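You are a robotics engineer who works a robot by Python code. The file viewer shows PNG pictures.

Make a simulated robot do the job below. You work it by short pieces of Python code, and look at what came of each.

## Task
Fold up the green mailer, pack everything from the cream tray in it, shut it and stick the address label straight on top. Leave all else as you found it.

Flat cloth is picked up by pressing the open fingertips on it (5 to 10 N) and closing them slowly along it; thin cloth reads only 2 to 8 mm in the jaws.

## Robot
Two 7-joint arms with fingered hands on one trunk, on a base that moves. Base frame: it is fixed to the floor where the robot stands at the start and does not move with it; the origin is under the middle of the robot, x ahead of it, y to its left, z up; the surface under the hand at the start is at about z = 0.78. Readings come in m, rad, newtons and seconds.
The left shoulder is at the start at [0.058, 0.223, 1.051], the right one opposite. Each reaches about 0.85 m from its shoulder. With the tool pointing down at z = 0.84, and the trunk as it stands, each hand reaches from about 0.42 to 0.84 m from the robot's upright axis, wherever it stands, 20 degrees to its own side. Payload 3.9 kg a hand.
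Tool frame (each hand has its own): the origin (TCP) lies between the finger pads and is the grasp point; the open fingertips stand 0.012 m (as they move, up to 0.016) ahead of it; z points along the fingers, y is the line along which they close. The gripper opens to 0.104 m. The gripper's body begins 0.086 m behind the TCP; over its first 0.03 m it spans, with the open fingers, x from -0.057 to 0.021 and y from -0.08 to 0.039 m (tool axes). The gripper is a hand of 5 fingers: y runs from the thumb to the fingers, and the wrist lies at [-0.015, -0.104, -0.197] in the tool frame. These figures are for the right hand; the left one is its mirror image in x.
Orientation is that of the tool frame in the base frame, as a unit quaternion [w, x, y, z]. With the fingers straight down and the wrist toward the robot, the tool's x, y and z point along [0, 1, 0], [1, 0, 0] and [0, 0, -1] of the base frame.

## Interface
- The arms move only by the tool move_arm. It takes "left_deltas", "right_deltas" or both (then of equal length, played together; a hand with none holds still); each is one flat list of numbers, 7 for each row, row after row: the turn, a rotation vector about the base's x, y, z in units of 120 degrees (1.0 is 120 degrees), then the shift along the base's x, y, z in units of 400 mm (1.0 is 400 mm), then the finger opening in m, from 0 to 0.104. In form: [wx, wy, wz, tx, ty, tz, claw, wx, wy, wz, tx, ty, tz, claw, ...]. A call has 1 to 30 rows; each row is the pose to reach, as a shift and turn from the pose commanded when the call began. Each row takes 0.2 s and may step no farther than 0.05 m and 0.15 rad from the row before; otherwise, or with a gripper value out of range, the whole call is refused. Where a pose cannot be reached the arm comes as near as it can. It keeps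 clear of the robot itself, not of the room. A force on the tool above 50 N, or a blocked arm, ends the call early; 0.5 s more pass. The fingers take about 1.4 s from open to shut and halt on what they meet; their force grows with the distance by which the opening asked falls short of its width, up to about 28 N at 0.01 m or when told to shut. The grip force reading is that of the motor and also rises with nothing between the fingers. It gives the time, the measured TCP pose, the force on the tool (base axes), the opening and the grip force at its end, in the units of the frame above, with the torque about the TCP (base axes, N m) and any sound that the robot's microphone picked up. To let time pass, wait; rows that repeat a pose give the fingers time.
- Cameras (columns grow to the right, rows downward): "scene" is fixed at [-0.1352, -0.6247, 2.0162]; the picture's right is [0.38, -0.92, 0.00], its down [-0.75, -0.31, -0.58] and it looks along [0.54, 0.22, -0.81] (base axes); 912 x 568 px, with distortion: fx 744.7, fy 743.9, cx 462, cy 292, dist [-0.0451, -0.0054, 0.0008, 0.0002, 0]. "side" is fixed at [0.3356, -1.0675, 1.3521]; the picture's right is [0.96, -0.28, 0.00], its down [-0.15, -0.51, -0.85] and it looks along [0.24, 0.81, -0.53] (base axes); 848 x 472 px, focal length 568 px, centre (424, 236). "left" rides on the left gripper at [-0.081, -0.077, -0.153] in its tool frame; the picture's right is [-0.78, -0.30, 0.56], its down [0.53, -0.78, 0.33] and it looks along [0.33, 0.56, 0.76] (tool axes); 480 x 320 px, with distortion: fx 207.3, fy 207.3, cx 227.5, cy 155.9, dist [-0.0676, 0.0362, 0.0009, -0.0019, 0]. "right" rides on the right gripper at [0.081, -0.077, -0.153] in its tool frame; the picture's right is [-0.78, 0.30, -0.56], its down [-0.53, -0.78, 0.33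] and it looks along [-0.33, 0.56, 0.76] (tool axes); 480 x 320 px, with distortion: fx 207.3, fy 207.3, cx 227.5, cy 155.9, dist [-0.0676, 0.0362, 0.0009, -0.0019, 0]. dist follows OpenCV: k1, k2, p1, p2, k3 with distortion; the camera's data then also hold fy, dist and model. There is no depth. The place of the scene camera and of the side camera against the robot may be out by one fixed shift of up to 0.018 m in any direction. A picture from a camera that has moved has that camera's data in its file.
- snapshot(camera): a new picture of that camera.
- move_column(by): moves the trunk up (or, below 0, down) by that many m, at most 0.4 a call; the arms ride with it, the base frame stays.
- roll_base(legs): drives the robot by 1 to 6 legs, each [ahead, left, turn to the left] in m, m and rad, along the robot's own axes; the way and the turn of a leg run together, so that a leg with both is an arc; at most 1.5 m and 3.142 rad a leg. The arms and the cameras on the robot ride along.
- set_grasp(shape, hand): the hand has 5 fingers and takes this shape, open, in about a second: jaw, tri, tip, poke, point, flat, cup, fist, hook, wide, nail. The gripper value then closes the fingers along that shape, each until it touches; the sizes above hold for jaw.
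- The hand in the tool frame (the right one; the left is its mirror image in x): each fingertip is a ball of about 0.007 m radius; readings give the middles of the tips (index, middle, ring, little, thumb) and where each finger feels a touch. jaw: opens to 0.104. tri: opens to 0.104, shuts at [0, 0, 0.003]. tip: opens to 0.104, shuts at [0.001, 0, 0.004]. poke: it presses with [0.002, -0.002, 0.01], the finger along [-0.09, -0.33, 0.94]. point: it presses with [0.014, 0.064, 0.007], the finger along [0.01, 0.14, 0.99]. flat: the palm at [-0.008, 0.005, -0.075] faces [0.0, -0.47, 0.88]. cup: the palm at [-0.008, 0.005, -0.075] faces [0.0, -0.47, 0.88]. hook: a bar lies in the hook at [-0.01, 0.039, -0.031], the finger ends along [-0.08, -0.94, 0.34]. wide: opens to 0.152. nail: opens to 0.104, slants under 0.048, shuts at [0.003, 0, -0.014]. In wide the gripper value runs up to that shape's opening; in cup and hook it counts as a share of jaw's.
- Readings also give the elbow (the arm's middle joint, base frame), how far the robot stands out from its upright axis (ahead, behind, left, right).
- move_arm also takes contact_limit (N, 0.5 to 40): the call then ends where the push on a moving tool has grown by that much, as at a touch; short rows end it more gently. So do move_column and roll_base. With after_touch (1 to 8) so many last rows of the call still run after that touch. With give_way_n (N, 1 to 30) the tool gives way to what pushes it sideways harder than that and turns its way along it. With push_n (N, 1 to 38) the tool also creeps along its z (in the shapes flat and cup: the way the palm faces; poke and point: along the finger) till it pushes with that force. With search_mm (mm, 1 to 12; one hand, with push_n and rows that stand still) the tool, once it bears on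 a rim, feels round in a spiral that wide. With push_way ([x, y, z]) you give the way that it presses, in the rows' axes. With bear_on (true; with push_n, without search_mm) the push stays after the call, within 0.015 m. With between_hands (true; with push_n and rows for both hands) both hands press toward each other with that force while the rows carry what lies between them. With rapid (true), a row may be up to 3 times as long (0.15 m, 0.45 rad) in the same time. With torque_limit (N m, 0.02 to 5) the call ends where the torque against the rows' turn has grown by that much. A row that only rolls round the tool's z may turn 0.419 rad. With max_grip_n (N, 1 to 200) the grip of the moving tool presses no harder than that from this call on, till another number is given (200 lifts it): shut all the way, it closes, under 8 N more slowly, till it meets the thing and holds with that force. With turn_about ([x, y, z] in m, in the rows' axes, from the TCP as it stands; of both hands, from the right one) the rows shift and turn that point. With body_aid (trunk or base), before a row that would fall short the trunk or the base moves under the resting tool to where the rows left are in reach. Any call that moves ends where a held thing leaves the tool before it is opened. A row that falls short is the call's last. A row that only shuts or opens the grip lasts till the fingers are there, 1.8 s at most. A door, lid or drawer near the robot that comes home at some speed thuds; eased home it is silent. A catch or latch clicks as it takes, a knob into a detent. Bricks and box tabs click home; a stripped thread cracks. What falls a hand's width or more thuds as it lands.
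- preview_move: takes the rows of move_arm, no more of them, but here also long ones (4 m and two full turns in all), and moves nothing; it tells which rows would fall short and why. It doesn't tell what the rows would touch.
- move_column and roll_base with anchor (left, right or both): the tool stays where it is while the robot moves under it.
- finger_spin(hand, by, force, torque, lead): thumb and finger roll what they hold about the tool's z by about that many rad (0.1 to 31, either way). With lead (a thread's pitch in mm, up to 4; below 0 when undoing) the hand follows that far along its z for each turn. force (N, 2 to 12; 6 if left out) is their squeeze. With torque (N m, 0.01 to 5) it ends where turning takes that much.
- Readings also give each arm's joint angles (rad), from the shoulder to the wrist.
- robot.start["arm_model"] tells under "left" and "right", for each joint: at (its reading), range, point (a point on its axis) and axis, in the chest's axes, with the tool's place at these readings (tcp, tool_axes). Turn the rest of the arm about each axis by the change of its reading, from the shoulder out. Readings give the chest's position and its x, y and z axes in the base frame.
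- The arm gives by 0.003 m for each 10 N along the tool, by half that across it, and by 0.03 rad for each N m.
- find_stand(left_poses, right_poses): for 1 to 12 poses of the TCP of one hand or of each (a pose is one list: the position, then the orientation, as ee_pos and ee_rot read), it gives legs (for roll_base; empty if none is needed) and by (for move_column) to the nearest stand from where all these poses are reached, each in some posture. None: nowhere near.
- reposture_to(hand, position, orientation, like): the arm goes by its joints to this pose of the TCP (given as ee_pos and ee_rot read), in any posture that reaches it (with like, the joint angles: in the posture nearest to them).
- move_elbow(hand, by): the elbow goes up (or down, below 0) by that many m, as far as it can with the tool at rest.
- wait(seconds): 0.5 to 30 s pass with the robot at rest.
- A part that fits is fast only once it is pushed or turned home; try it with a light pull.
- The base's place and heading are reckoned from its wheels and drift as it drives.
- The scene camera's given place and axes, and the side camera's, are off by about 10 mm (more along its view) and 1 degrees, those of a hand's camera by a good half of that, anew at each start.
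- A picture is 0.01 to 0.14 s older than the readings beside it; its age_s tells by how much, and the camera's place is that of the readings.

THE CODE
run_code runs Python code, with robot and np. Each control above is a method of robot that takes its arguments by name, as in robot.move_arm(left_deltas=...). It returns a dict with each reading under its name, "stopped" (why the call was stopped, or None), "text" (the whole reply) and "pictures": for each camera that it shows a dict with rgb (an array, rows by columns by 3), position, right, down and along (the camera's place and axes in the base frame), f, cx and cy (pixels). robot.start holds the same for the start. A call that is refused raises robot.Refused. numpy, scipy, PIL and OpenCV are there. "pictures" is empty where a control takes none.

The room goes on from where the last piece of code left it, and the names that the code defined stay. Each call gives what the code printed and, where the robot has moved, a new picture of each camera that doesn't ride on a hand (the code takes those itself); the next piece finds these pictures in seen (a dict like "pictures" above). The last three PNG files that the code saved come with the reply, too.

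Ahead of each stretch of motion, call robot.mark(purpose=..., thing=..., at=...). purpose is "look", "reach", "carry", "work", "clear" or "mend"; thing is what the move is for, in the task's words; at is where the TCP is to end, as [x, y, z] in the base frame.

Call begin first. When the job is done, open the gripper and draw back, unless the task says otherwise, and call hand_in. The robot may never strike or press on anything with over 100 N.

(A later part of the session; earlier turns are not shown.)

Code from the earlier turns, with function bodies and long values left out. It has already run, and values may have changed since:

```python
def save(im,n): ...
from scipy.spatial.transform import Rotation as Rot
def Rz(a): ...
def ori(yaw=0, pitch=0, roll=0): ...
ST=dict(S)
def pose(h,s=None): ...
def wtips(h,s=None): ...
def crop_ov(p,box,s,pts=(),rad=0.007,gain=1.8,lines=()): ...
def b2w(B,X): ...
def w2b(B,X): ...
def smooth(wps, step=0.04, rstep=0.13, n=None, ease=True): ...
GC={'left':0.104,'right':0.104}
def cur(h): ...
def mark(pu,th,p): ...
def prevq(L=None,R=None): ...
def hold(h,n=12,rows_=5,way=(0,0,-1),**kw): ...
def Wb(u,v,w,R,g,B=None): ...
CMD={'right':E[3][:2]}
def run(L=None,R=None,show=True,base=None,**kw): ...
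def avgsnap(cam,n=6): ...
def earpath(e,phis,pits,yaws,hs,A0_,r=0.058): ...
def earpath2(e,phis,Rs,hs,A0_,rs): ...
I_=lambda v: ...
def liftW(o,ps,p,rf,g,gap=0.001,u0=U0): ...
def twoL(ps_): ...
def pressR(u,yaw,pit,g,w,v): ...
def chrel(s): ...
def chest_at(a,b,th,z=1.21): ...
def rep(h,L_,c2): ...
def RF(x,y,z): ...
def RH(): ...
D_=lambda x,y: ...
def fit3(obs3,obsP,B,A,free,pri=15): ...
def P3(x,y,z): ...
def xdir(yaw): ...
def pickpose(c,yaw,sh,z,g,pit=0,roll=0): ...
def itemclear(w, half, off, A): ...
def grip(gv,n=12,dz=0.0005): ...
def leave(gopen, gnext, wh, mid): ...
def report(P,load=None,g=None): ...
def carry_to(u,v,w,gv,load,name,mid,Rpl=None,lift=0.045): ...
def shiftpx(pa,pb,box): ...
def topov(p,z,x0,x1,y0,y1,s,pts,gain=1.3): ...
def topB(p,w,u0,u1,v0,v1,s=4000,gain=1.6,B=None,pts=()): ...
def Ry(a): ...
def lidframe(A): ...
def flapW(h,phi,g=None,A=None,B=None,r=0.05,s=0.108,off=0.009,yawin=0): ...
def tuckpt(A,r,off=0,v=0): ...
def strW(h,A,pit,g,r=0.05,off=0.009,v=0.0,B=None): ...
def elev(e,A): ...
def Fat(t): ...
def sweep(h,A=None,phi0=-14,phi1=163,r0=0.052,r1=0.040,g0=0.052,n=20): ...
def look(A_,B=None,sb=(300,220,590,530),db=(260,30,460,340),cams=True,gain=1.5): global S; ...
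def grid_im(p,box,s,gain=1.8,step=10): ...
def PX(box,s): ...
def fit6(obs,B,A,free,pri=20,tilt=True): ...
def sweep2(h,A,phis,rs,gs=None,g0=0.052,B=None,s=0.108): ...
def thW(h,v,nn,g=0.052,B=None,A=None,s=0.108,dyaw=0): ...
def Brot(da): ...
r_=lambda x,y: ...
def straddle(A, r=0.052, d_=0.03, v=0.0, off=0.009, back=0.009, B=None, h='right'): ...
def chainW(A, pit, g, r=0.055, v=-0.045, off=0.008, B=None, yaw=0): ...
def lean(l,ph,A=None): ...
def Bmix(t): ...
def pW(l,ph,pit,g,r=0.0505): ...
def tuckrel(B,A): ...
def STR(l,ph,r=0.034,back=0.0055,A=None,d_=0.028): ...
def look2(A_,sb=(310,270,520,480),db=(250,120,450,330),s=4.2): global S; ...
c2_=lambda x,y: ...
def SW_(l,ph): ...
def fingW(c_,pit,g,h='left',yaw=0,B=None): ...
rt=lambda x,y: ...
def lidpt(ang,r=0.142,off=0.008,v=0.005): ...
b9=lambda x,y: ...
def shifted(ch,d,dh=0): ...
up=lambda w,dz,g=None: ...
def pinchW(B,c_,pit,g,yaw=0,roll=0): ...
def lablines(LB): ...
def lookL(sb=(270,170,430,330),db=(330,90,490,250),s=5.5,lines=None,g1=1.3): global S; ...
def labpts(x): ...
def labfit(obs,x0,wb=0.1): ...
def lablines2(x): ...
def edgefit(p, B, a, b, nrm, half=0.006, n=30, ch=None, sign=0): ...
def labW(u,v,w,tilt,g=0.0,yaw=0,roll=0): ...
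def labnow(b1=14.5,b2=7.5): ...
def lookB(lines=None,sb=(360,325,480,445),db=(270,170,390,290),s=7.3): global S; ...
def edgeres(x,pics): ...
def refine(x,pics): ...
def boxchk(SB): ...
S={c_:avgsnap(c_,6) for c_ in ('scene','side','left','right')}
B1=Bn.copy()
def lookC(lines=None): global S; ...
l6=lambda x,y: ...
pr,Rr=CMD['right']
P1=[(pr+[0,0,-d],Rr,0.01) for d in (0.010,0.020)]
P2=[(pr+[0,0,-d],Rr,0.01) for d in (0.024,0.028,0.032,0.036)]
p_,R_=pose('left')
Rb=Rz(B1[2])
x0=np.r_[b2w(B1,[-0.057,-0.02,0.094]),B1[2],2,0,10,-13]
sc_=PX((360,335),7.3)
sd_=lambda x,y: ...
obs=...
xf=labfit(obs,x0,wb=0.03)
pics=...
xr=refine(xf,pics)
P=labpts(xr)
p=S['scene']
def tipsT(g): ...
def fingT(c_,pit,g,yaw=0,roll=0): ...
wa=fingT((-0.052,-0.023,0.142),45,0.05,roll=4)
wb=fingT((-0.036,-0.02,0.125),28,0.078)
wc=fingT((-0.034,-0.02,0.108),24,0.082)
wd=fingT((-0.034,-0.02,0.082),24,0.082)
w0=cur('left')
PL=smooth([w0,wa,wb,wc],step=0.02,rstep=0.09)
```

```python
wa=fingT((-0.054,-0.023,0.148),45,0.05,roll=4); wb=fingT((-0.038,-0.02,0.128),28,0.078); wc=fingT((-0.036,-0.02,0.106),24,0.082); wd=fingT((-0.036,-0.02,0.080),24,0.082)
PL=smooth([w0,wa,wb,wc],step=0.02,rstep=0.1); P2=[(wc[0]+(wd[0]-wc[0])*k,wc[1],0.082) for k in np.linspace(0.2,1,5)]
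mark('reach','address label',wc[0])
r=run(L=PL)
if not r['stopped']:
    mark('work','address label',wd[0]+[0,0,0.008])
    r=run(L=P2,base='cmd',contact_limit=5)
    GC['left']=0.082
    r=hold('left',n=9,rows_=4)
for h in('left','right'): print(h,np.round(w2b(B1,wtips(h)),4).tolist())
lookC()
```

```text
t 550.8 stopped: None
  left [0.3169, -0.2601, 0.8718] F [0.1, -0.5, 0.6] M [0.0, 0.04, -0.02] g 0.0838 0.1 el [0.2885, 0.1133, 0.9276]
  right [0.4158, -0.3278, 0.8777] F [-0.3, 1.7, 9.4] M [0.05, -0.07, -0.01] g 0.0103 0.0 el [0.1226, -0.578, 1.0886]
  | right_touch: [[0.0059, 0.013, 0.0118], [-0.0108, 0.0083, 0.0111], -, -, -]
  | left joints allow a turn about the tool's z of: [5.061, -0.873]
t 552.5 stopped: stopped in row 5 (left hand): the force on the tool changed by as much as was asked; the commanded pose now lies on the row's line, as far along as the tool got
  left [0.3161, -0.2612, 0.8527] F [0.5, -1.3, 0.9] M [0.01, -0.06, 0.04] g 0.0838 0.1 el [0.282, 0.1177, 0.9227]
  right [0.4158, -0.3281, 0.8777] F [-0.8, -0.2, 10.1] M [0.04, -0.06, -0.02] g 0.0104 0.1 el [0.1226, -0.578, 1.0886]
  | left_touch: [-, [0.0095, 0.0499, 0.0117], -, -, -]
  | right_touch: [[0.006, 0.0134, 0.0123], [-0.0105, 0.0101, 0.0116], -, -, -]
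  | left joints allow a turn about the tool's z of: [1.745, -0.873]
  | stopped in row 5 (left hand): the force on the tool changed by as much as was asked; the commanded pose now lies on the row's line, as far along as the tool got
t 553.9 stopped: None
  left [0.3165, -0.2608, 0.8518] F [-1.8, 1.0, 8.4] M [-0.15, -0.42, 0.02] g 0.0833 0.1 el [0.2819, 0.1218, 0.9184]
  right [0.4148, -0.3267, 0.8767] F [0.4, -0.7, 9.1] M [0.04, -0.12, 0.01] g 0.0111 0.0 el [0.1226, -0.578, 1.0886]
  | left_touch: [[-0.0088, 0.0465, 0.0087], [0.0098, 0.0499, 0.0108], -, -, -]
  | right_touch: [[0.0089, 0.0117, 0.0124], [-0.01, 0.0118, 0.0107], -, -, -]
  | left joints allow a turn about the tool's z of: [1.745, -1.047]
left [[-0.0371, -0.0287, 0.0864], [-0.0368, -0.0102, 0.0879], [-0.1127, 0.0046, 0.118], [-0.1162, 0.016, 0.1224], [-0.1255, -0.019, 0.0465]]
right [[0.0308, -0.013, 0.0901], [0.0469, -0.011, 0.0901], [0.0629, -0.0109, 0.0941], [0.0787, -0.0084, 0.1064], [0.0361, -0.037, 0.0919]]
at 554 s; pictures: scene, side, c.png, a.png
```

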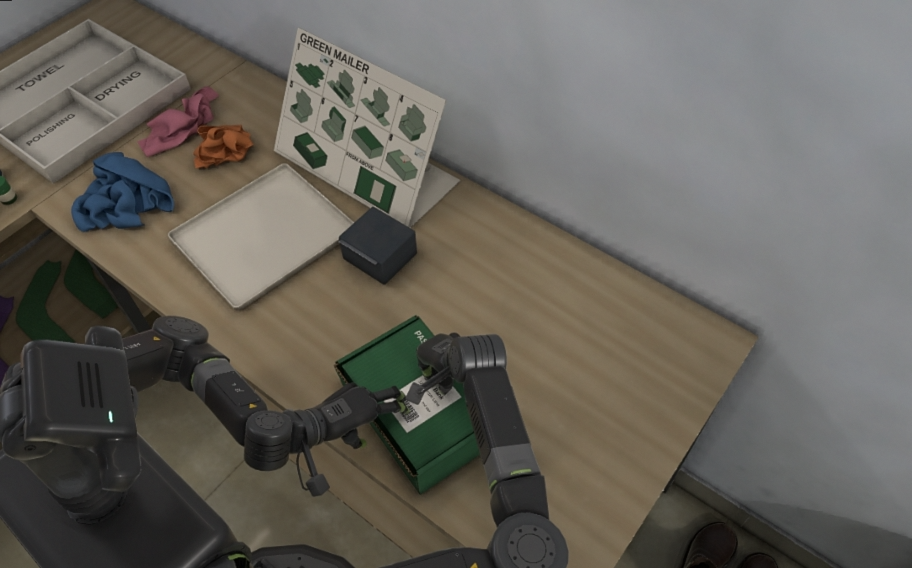

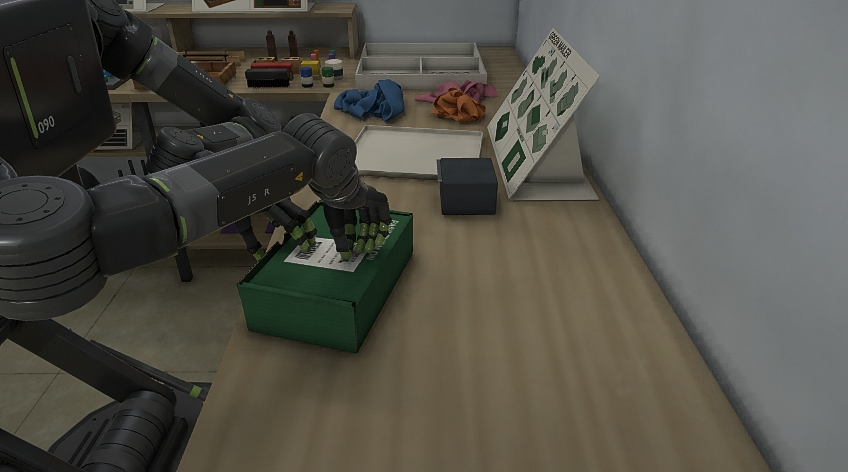

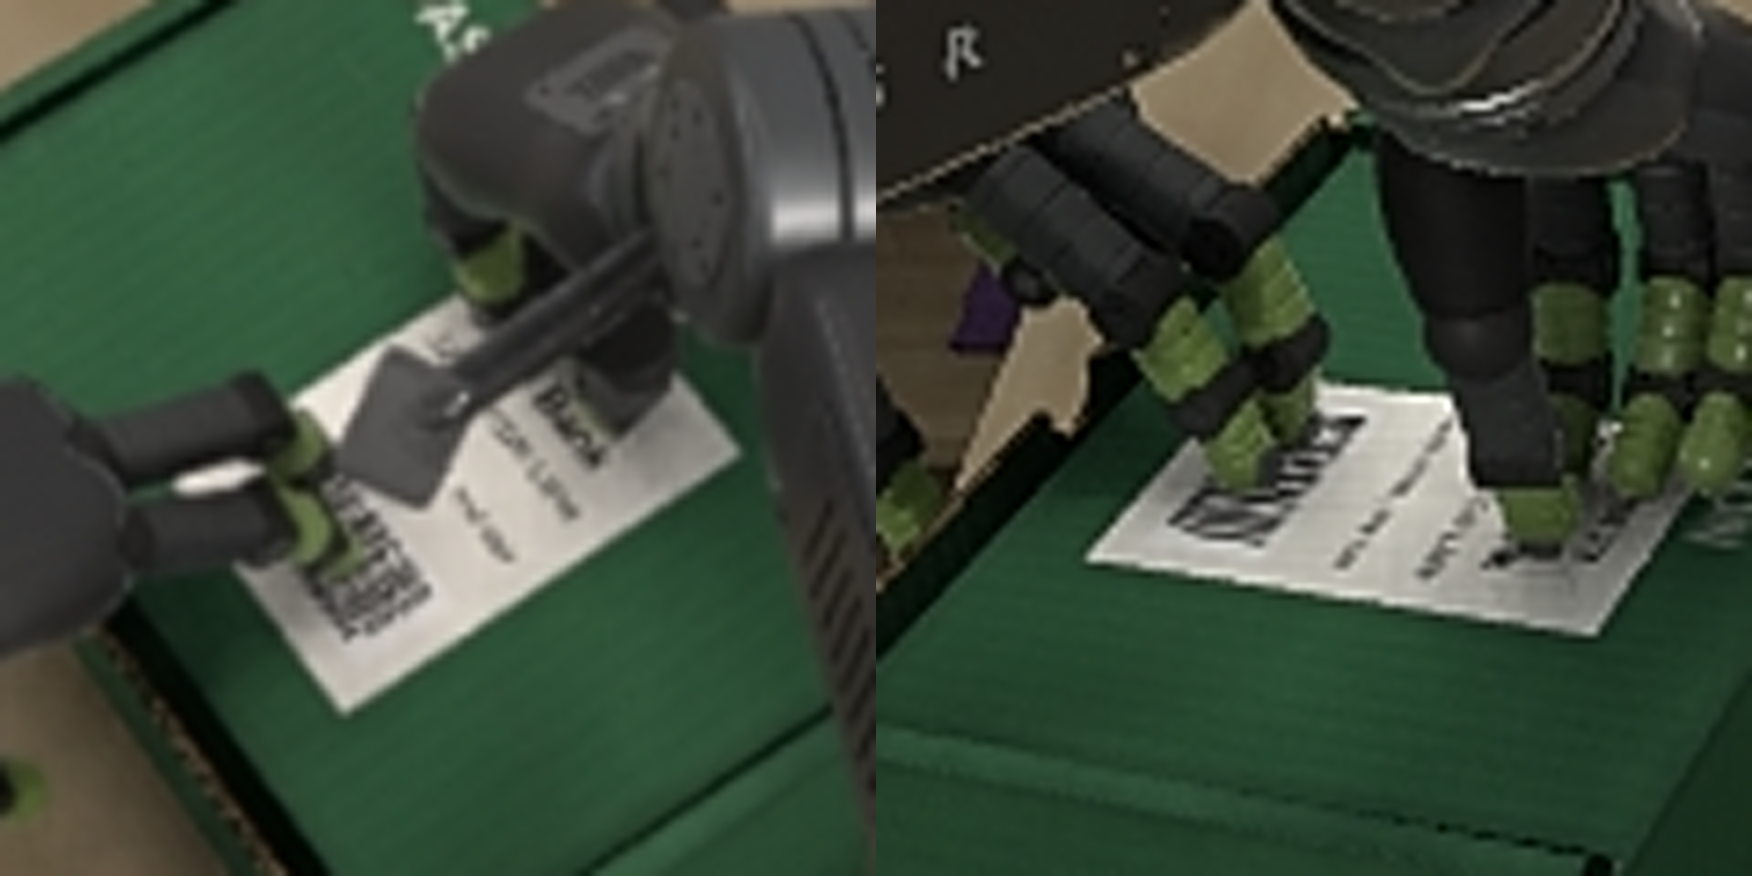

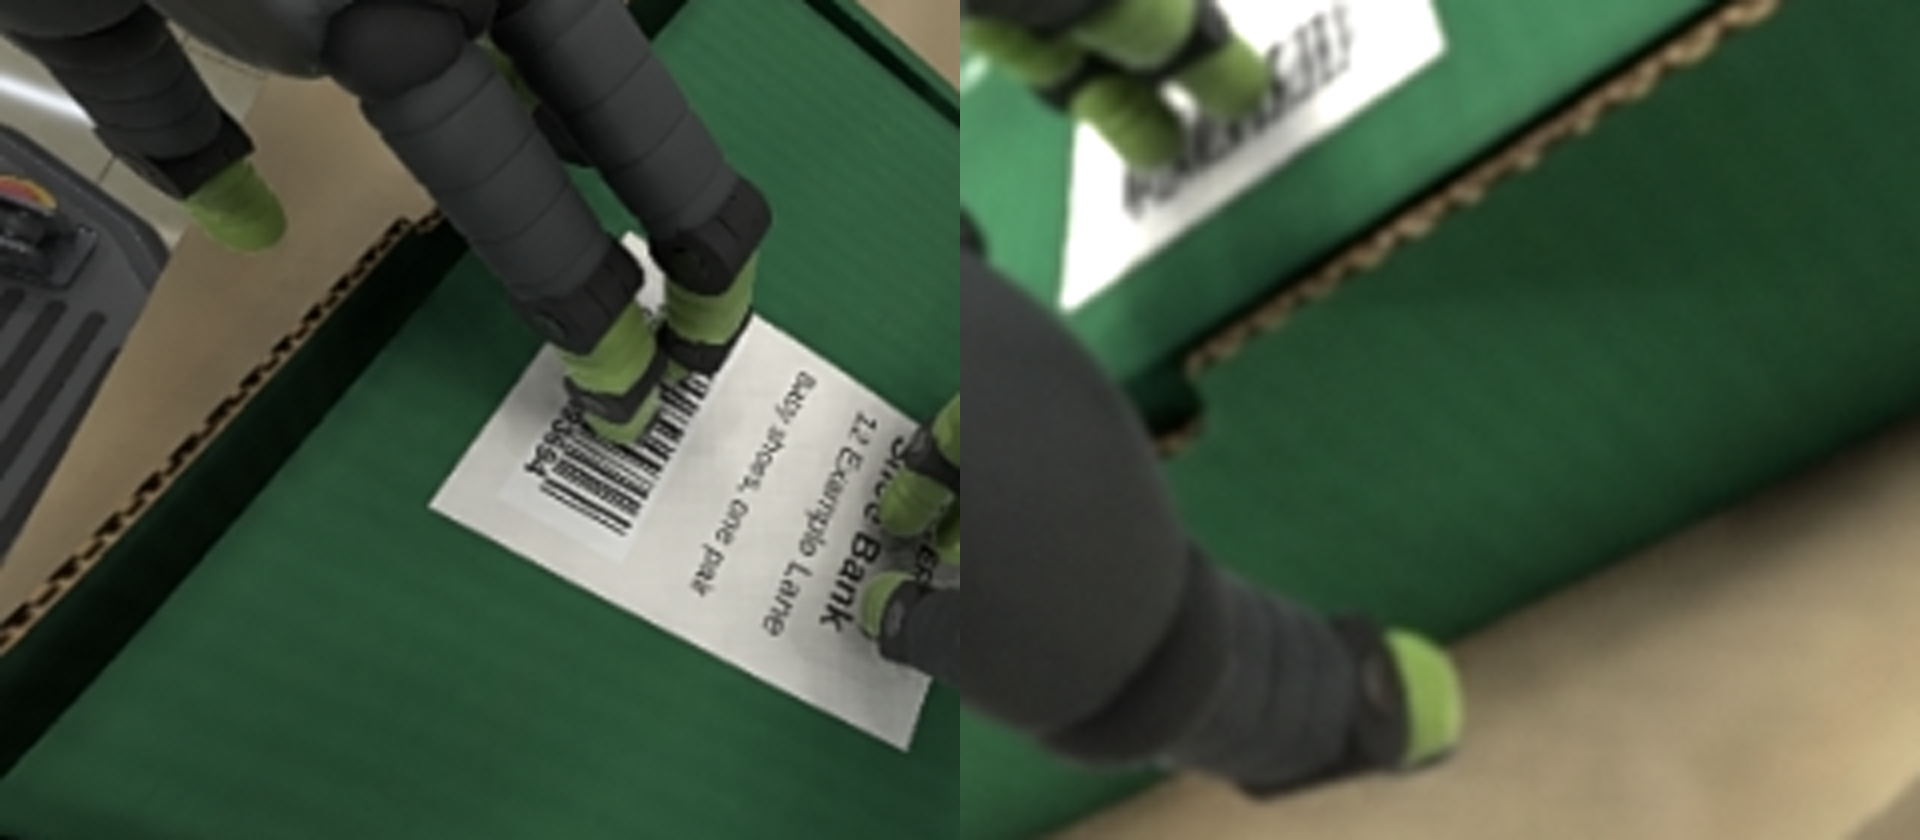

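```python
w0=cur('left'); w0=(w0[0],w0[1],0.082)
wa=fingT((-0.036,-0.016,0.101),24,0.082); wb=fingT((-0.036,0.02,0.107),24,0.082); wc=fingT((-0.036,0.052,0.098),24,0.082); wd=fingT((-0.036,0.052,0.080),24,0.082)
PL=smooth([w0,wa,wb,wc],step=0.018); P2=[(wc[0]+(wd[0]-wc[0])*k,wc[1],0.082) for k in np.linspace(0.25,1,4)]
print(prevq(L=PL+P2))
mark('reach','green mailer',wc[0])
r=run(L=PL)
mark('work','green mailer',wd[0]+[0,0,0.008])
r=run(L=P2,contact_limit=4,show=False); r=hold('left',n=9,rows_=2)
w0=cur('right'); w0=(w0[0],w0[1],0.01)
wa=fingW((0.035,-0.011,0.102),-3,0.01,'right',90); wb=fingW((0.018,-0.009,0.106),-3,0.01,'right',90); wc=fingW((0.0,-0.008,0.099),-3,0.01,'right',90); wd=fingW((0.0,-0.008,0.082),-3,0.01,'right',90)
PR=smooth([w0,wa,wb,wc],step=0.013); P2=[(wc[0]+(wd[0]-wc[0])*k,wc[1],0.01) for k in np.linspace(0.25,1,4)]
print(prevq(R=PR+P2))
mark('reach','address label',wc[0])
r=run(R=PR)
S1={c_:avgsnap(c_,3) for c_ in ('side','right')}
mark('work','address label',wd[0]+[0,0,0.007])
r=run(R=P2,contact_limit=4,show=False); r=hold('right',n=13,rows_=6)
for h in('left','right'): print(h,np.round(w2b(B1,wtips(h)),4).tolist())
lookC()
save(np.hstack([crop_ov(S1['side'],(255,185,375,305),7,gain=1.25),crop_ov(S1['right'],(60,80,300,290),4,gain=1.2)]),'s.png')
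```

```text
every row is in reach
t 555.5 stopped: None
  left [0.355, -0.2008, 0.8584] F [0.3, 0.7, -0.1] M [0.02, -0.01, -0.01] g 0.0833 0.1 el [0.284, 0.1928, 0.9451]
  right [0.4163, -0.3269, 0.8777] F [0.3, 0.8, 10.3] M [0.14, -0.11, -0.04] g 0.0095 0.2 el [0.1226, -0.578, 1.0886]
  | right_touch: [[0.0086, 0.0131, 0.0113], [-0.0117, 0.0104, 0.0121], -, -, -]
  | left joints allow a turn about the tool's z of: [5.411, -1.222]
t 557.9 stopped: None
  left [0.353, -0.1998, 0.8518] F [-2.6, 1.4, 7.5] M [-0.14, -0.32, 0.02] g 0.0834 0.1 el [0.2759, 0.2, 0.9398]
  right [0.4162, -0.3269, 0.8775] F [1.6, -0.8, 10.3] M [0.04, -0.13, 0.0] g 0.0101 0.1 el [0.1226, -0.578, 1.0886]
  | left_touch: [[-0.0089, 0.0454, 0.01], [0.0087, 0.0497, 0.012], -, -, -]
  | right_touch: [[0.0085, 0.0126, 0.0118], [-0.0101, 0.0097, 0.0112], -, -, -]
  | left joints allow a turn about the tool's z of: [1.571, -1.222]
every row is in reach
t 559.8 stopped: None
  left [0.3554, -0.2012, 0.851] F [-0.8, 1.4, 8.1] M [-0.18, -0.41, 0.07] g 0.0834 0.1 el [0.2784, 0.1989, 0.9397]
  right [0.3827, -0.3039, 0.8805] F [-0.9, -0.4, 1.0] M [0.01, 0.02, 0.01] g 0.0102 0.1 el [0.1183, -0.5851, 1.0919]
  | left_touch: [[-0.0087, 0.0454, 0.0102], [0.0093, 0.0505, 0.0122], -, -, -]
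  | right joints allow a turn about the tool's z of: [3.142, -2.618]
t 562.9 stopped: None
  left [0.3546, -0.2019, 0.8511] F [0.9, -0.1, 7.9] M [-0.19, -0.39, -0.02] g 0.0836 0.0 el [0.2778, 0.1965, 0.9397]
  right [0.3844, -0.3015, 0.8756] F [-2.3, 1.2, 12.9] M [0.1, -0.08, 0.05] g 0.0106 0.1 el [0.1143, -0.5843, 1.0841]
  | left_touch: [[-0.0085, 0.0457, 0.0105], [0.0085, 0.0502, 0.0113], -, -, -]
  | right_touch: [[0.0082, 0.0107, 0.0114], [-0.0122, 0.0091, 0.011], -, -, -]
  | right joints allow a turn about the tool's z of: [3.142, -2.618]
left [[-0.036, 0.0411, 0.0857], [-0.0352, 0.0591, 0.0862], [-0.1114, 0.0748, 0.1174], [-0.1149, 0.0862, 0.1218], [-0.1243, 0.0515, 0.0457]]
right [[-0.0091, -0.0081, 0.0902], [0.0087, -0.0074, 0.0902], [0.0238, -0.0056, 0.0931], [0.0396, -0.0032, 0.1054], [-0.0031, -0.0333, 0.0917]]
at 563 s; pictures: scene, side, c.png, a.png, s.png
```

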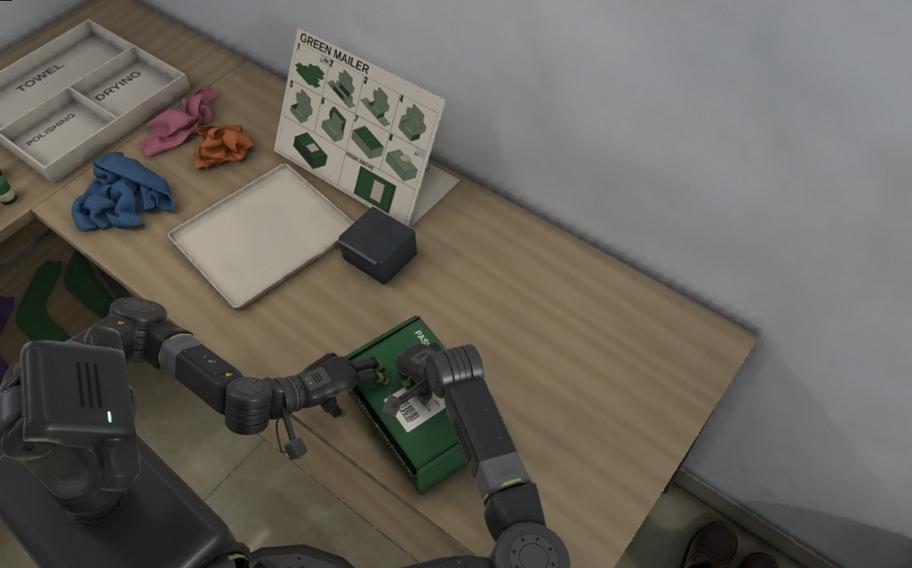

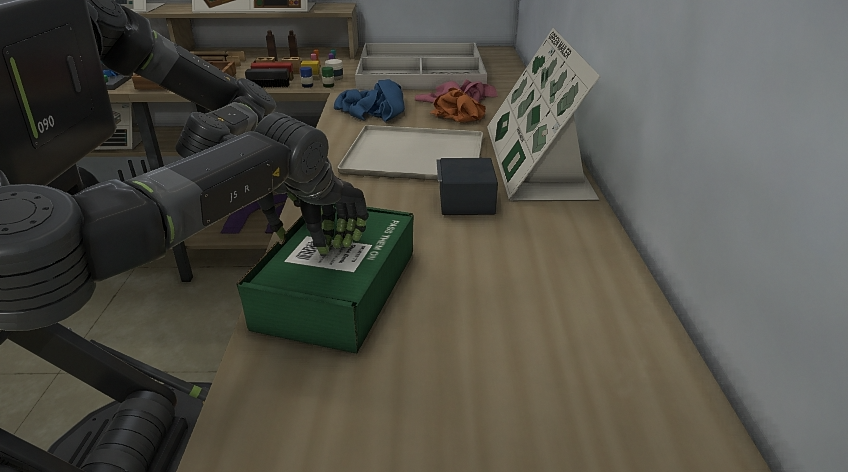

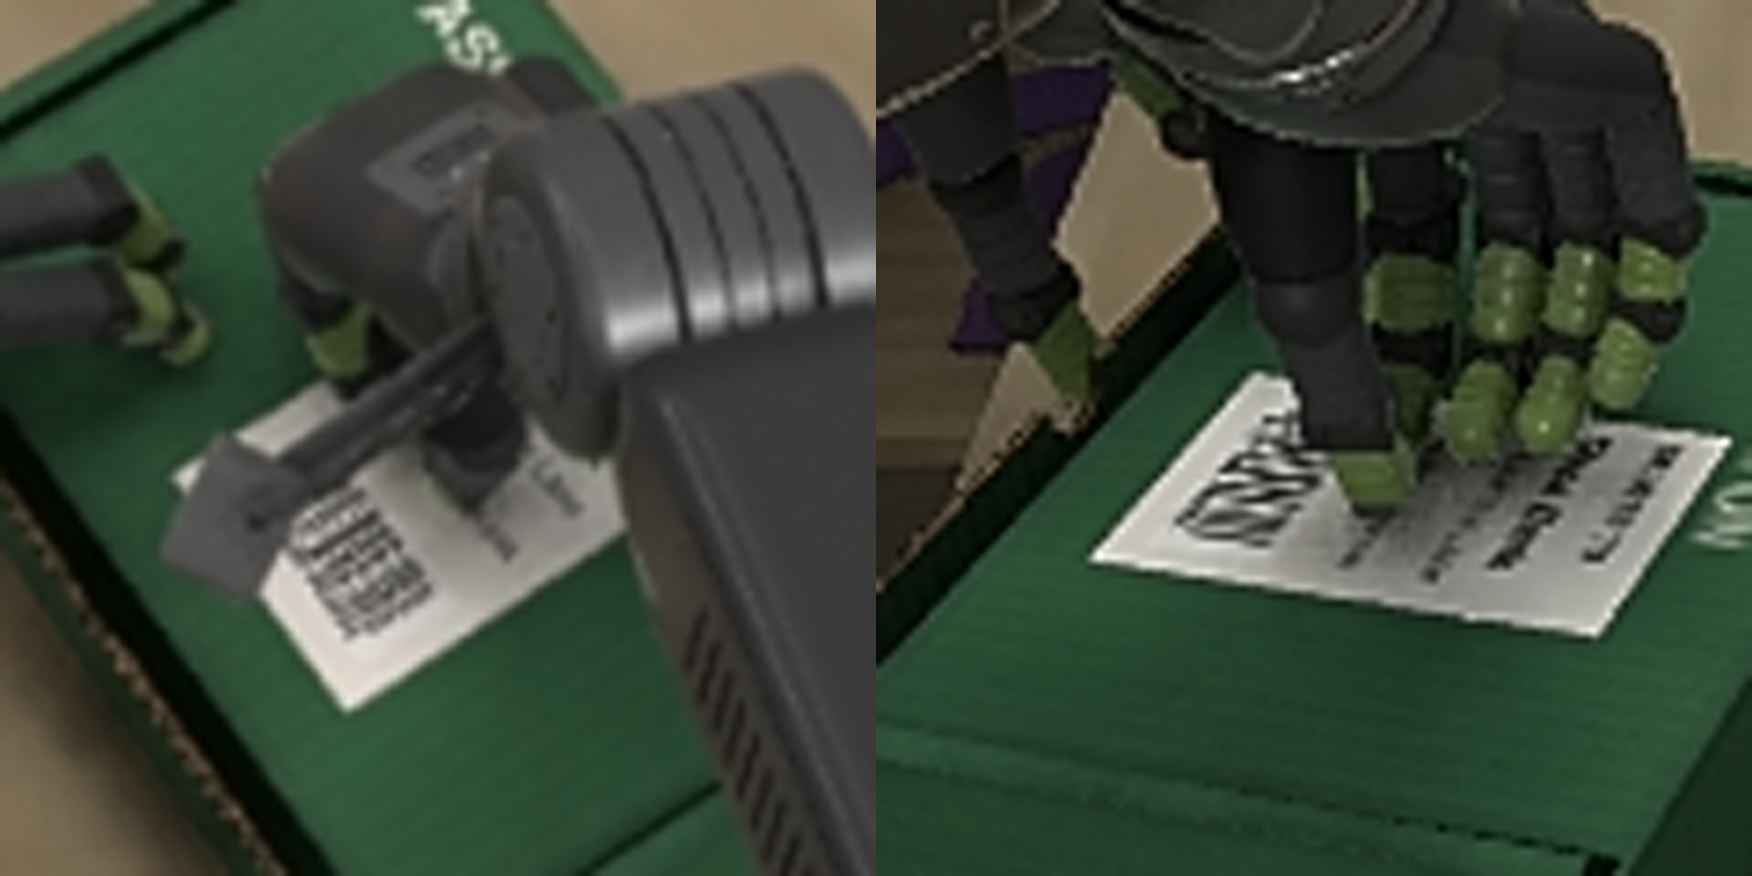

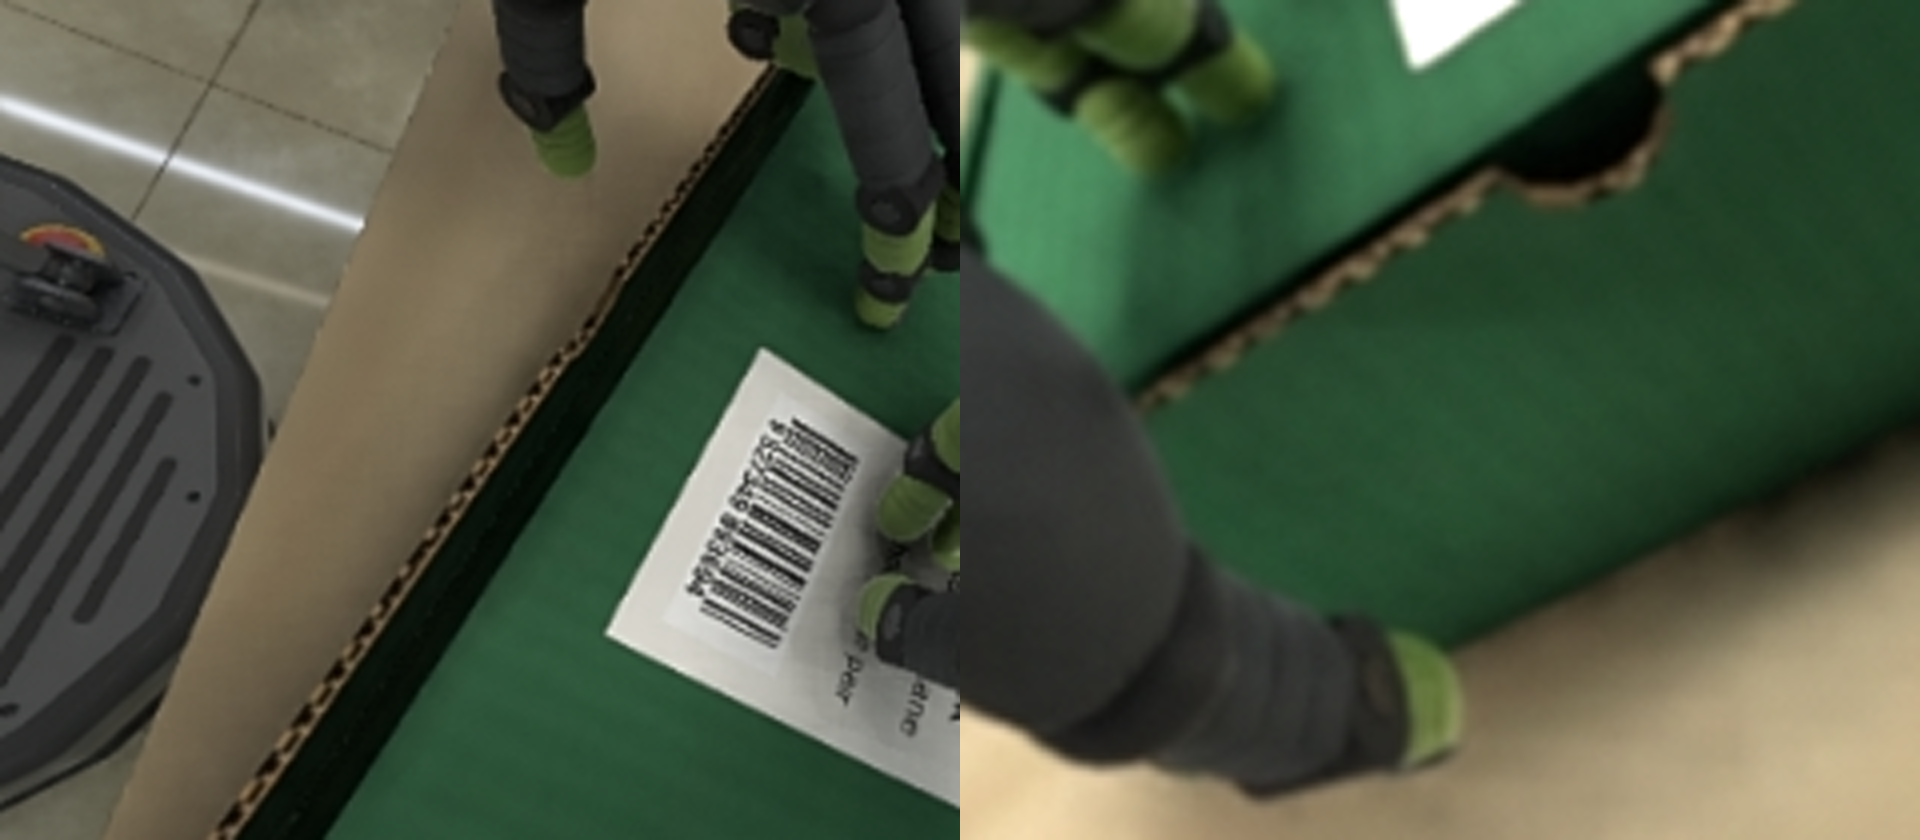

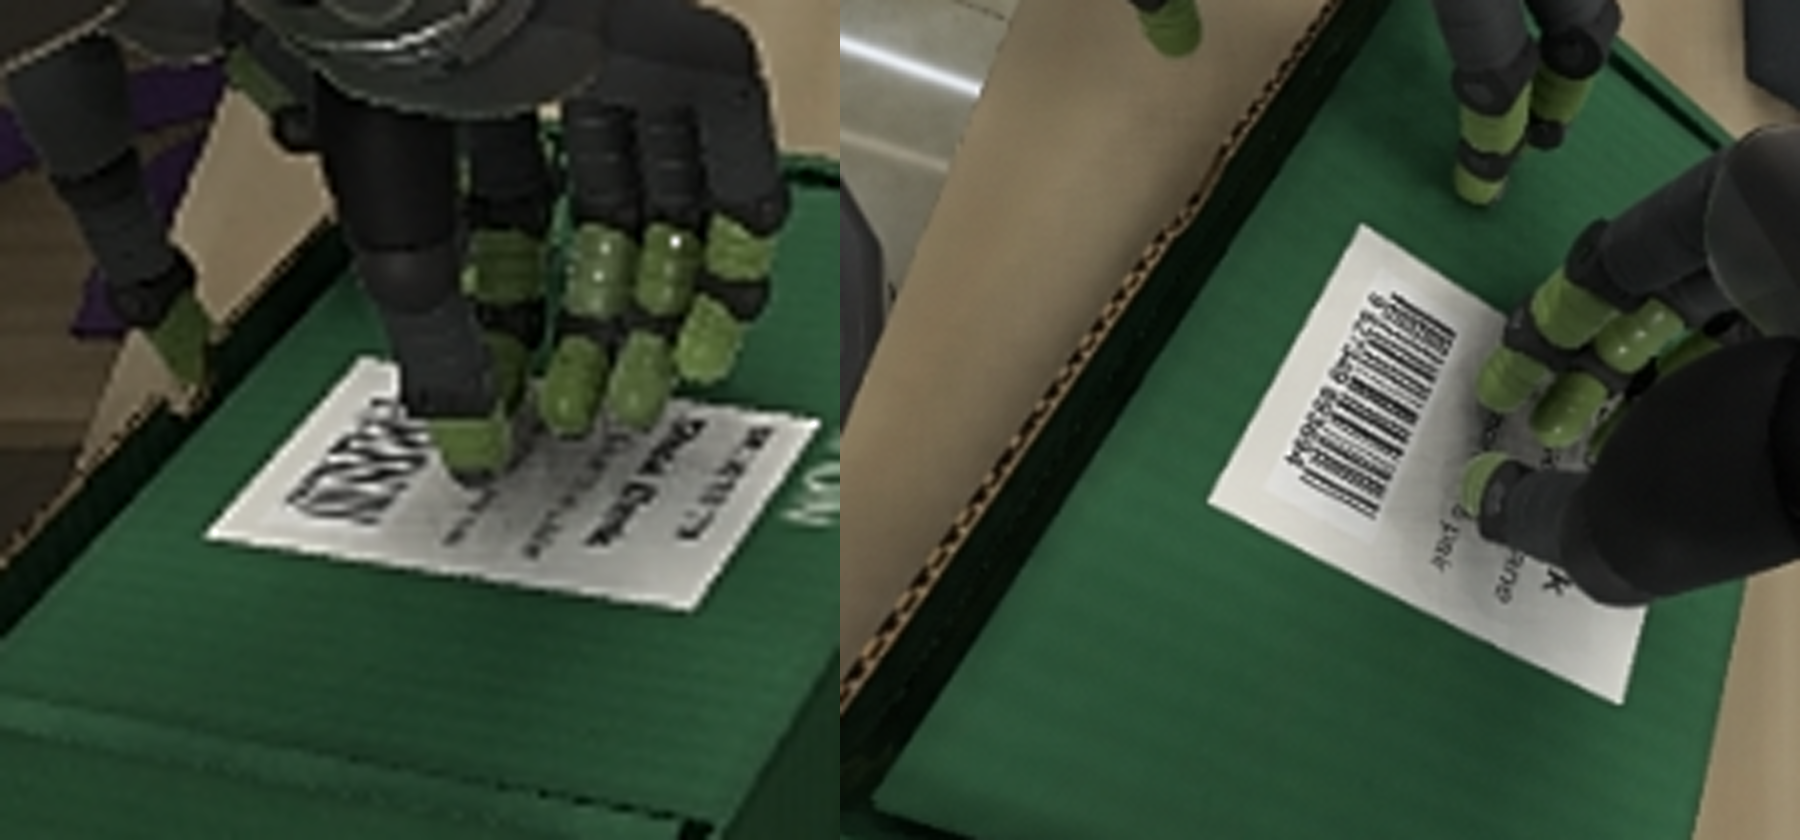

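```python
def labchk(S):
    p=S['side']
    print('side: far',edgefit(p,B1,(0.056,-0.053,0.084),(0.056,0.013,0.084),(1,0,0),ch=2,sign=-1,half=0.005),'near',edgefit(p,B1,(-0.058,-0.053,0.080),(-0.058,0.013,0.080),(1,0,0),ch=2,sign=1,half=0.005),'R',edgefit(p,B1,(-0.052,-0.0585,0.0802),(0.052,-0.0585,0.0838),(0,1,0),ch=2,sign=1,half=0.008),
      '| box back',edgefit(p,B1,(0.088,-0.11,0.084),(0.088,0.11,0.084),(1,0,0),ch=1,sign=-1,half=0.004), 'right bottom',edgefit(p,B1,(-0.07,-0.133,0.0),(0.075,-0.133,0.0),(0,1,0),ch=0,sign=-1,half=0.008))
labchk(S)
p_,R_=pose('right'); Rb=Rz(B1[2])
P=[(p_+Rb@np.array([0,-d,0]),R_,0.01) for d in (0,0,0.003,0.006,0.009,0.012)]
mark('work','address label',P[-1][0])
r=run(R=P,push_n=3,push_way=[0,0,-1])
for h in('left','right'): print(h,np.round(w2b(B1,wtips(h)),4).tolist())
lookC(); labchk(S)
```

```text
side: far (0.0008, 0.12, 0.0001) near (-0.0003, 0.11, 0.0002) R (0.0019, -0.6, 0.0003) | box back (0.0025, 0.11, 0.0002) right bottom (-0.0009, -0.0, 0.0004)
t 564.6 stopped: None
  left [0.3547, -0.2008, 0.8525] F [1.1, 0.7, 10.1] M [-0.16, -0.46, 0.0] g 0.0833 0.1 el [0.281, 0.1968, 0.9395]
  right [0.3778, -0.3131, 0.8756] F [1.4, 0.8, 0.5] M [0.01, -0.02, 0.01] g 0.0102 0.1 el [0.1051, -0.5907, 1.0857]
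  | left_touch: [-, [0.0079, 0.0493, 0.0125], -, -, -]
  | right_touch: [-, [-0.0092, 0.0099, 0.0128], -, -, -]
  | right joints allow a turn about the tool's z of: [3.142, -2.618]
left [[-0.0366, 0.0421, 0.0873], [-0.037, 0.059, 0.0872], [-0.1122, 0.0757, 0.1186], [-0.1157, 0.0871, 0.123], [-0.1247, 0.0524, 0.0469]]
right [[-0.0085, -0.02, 0.0896], [0.0082, -0.0196, 0.0887], [0.0243, -0.0189, 0.0929], [0.0401, -0.0165, 0.1052], [-0.0034, -0.045, 0.0908]]
side: far (0.0008, 0.14, 0.0001) near (-0.0003, 0.23, 0.0001) R (0.0019, -0.62, 0.0003) | box back (0.0026, 0.1, 0.0002) right bottom (-0.0009, -0.02, 0.0004)
at 565 s; pictures: scene, side, c.png, a.png
```

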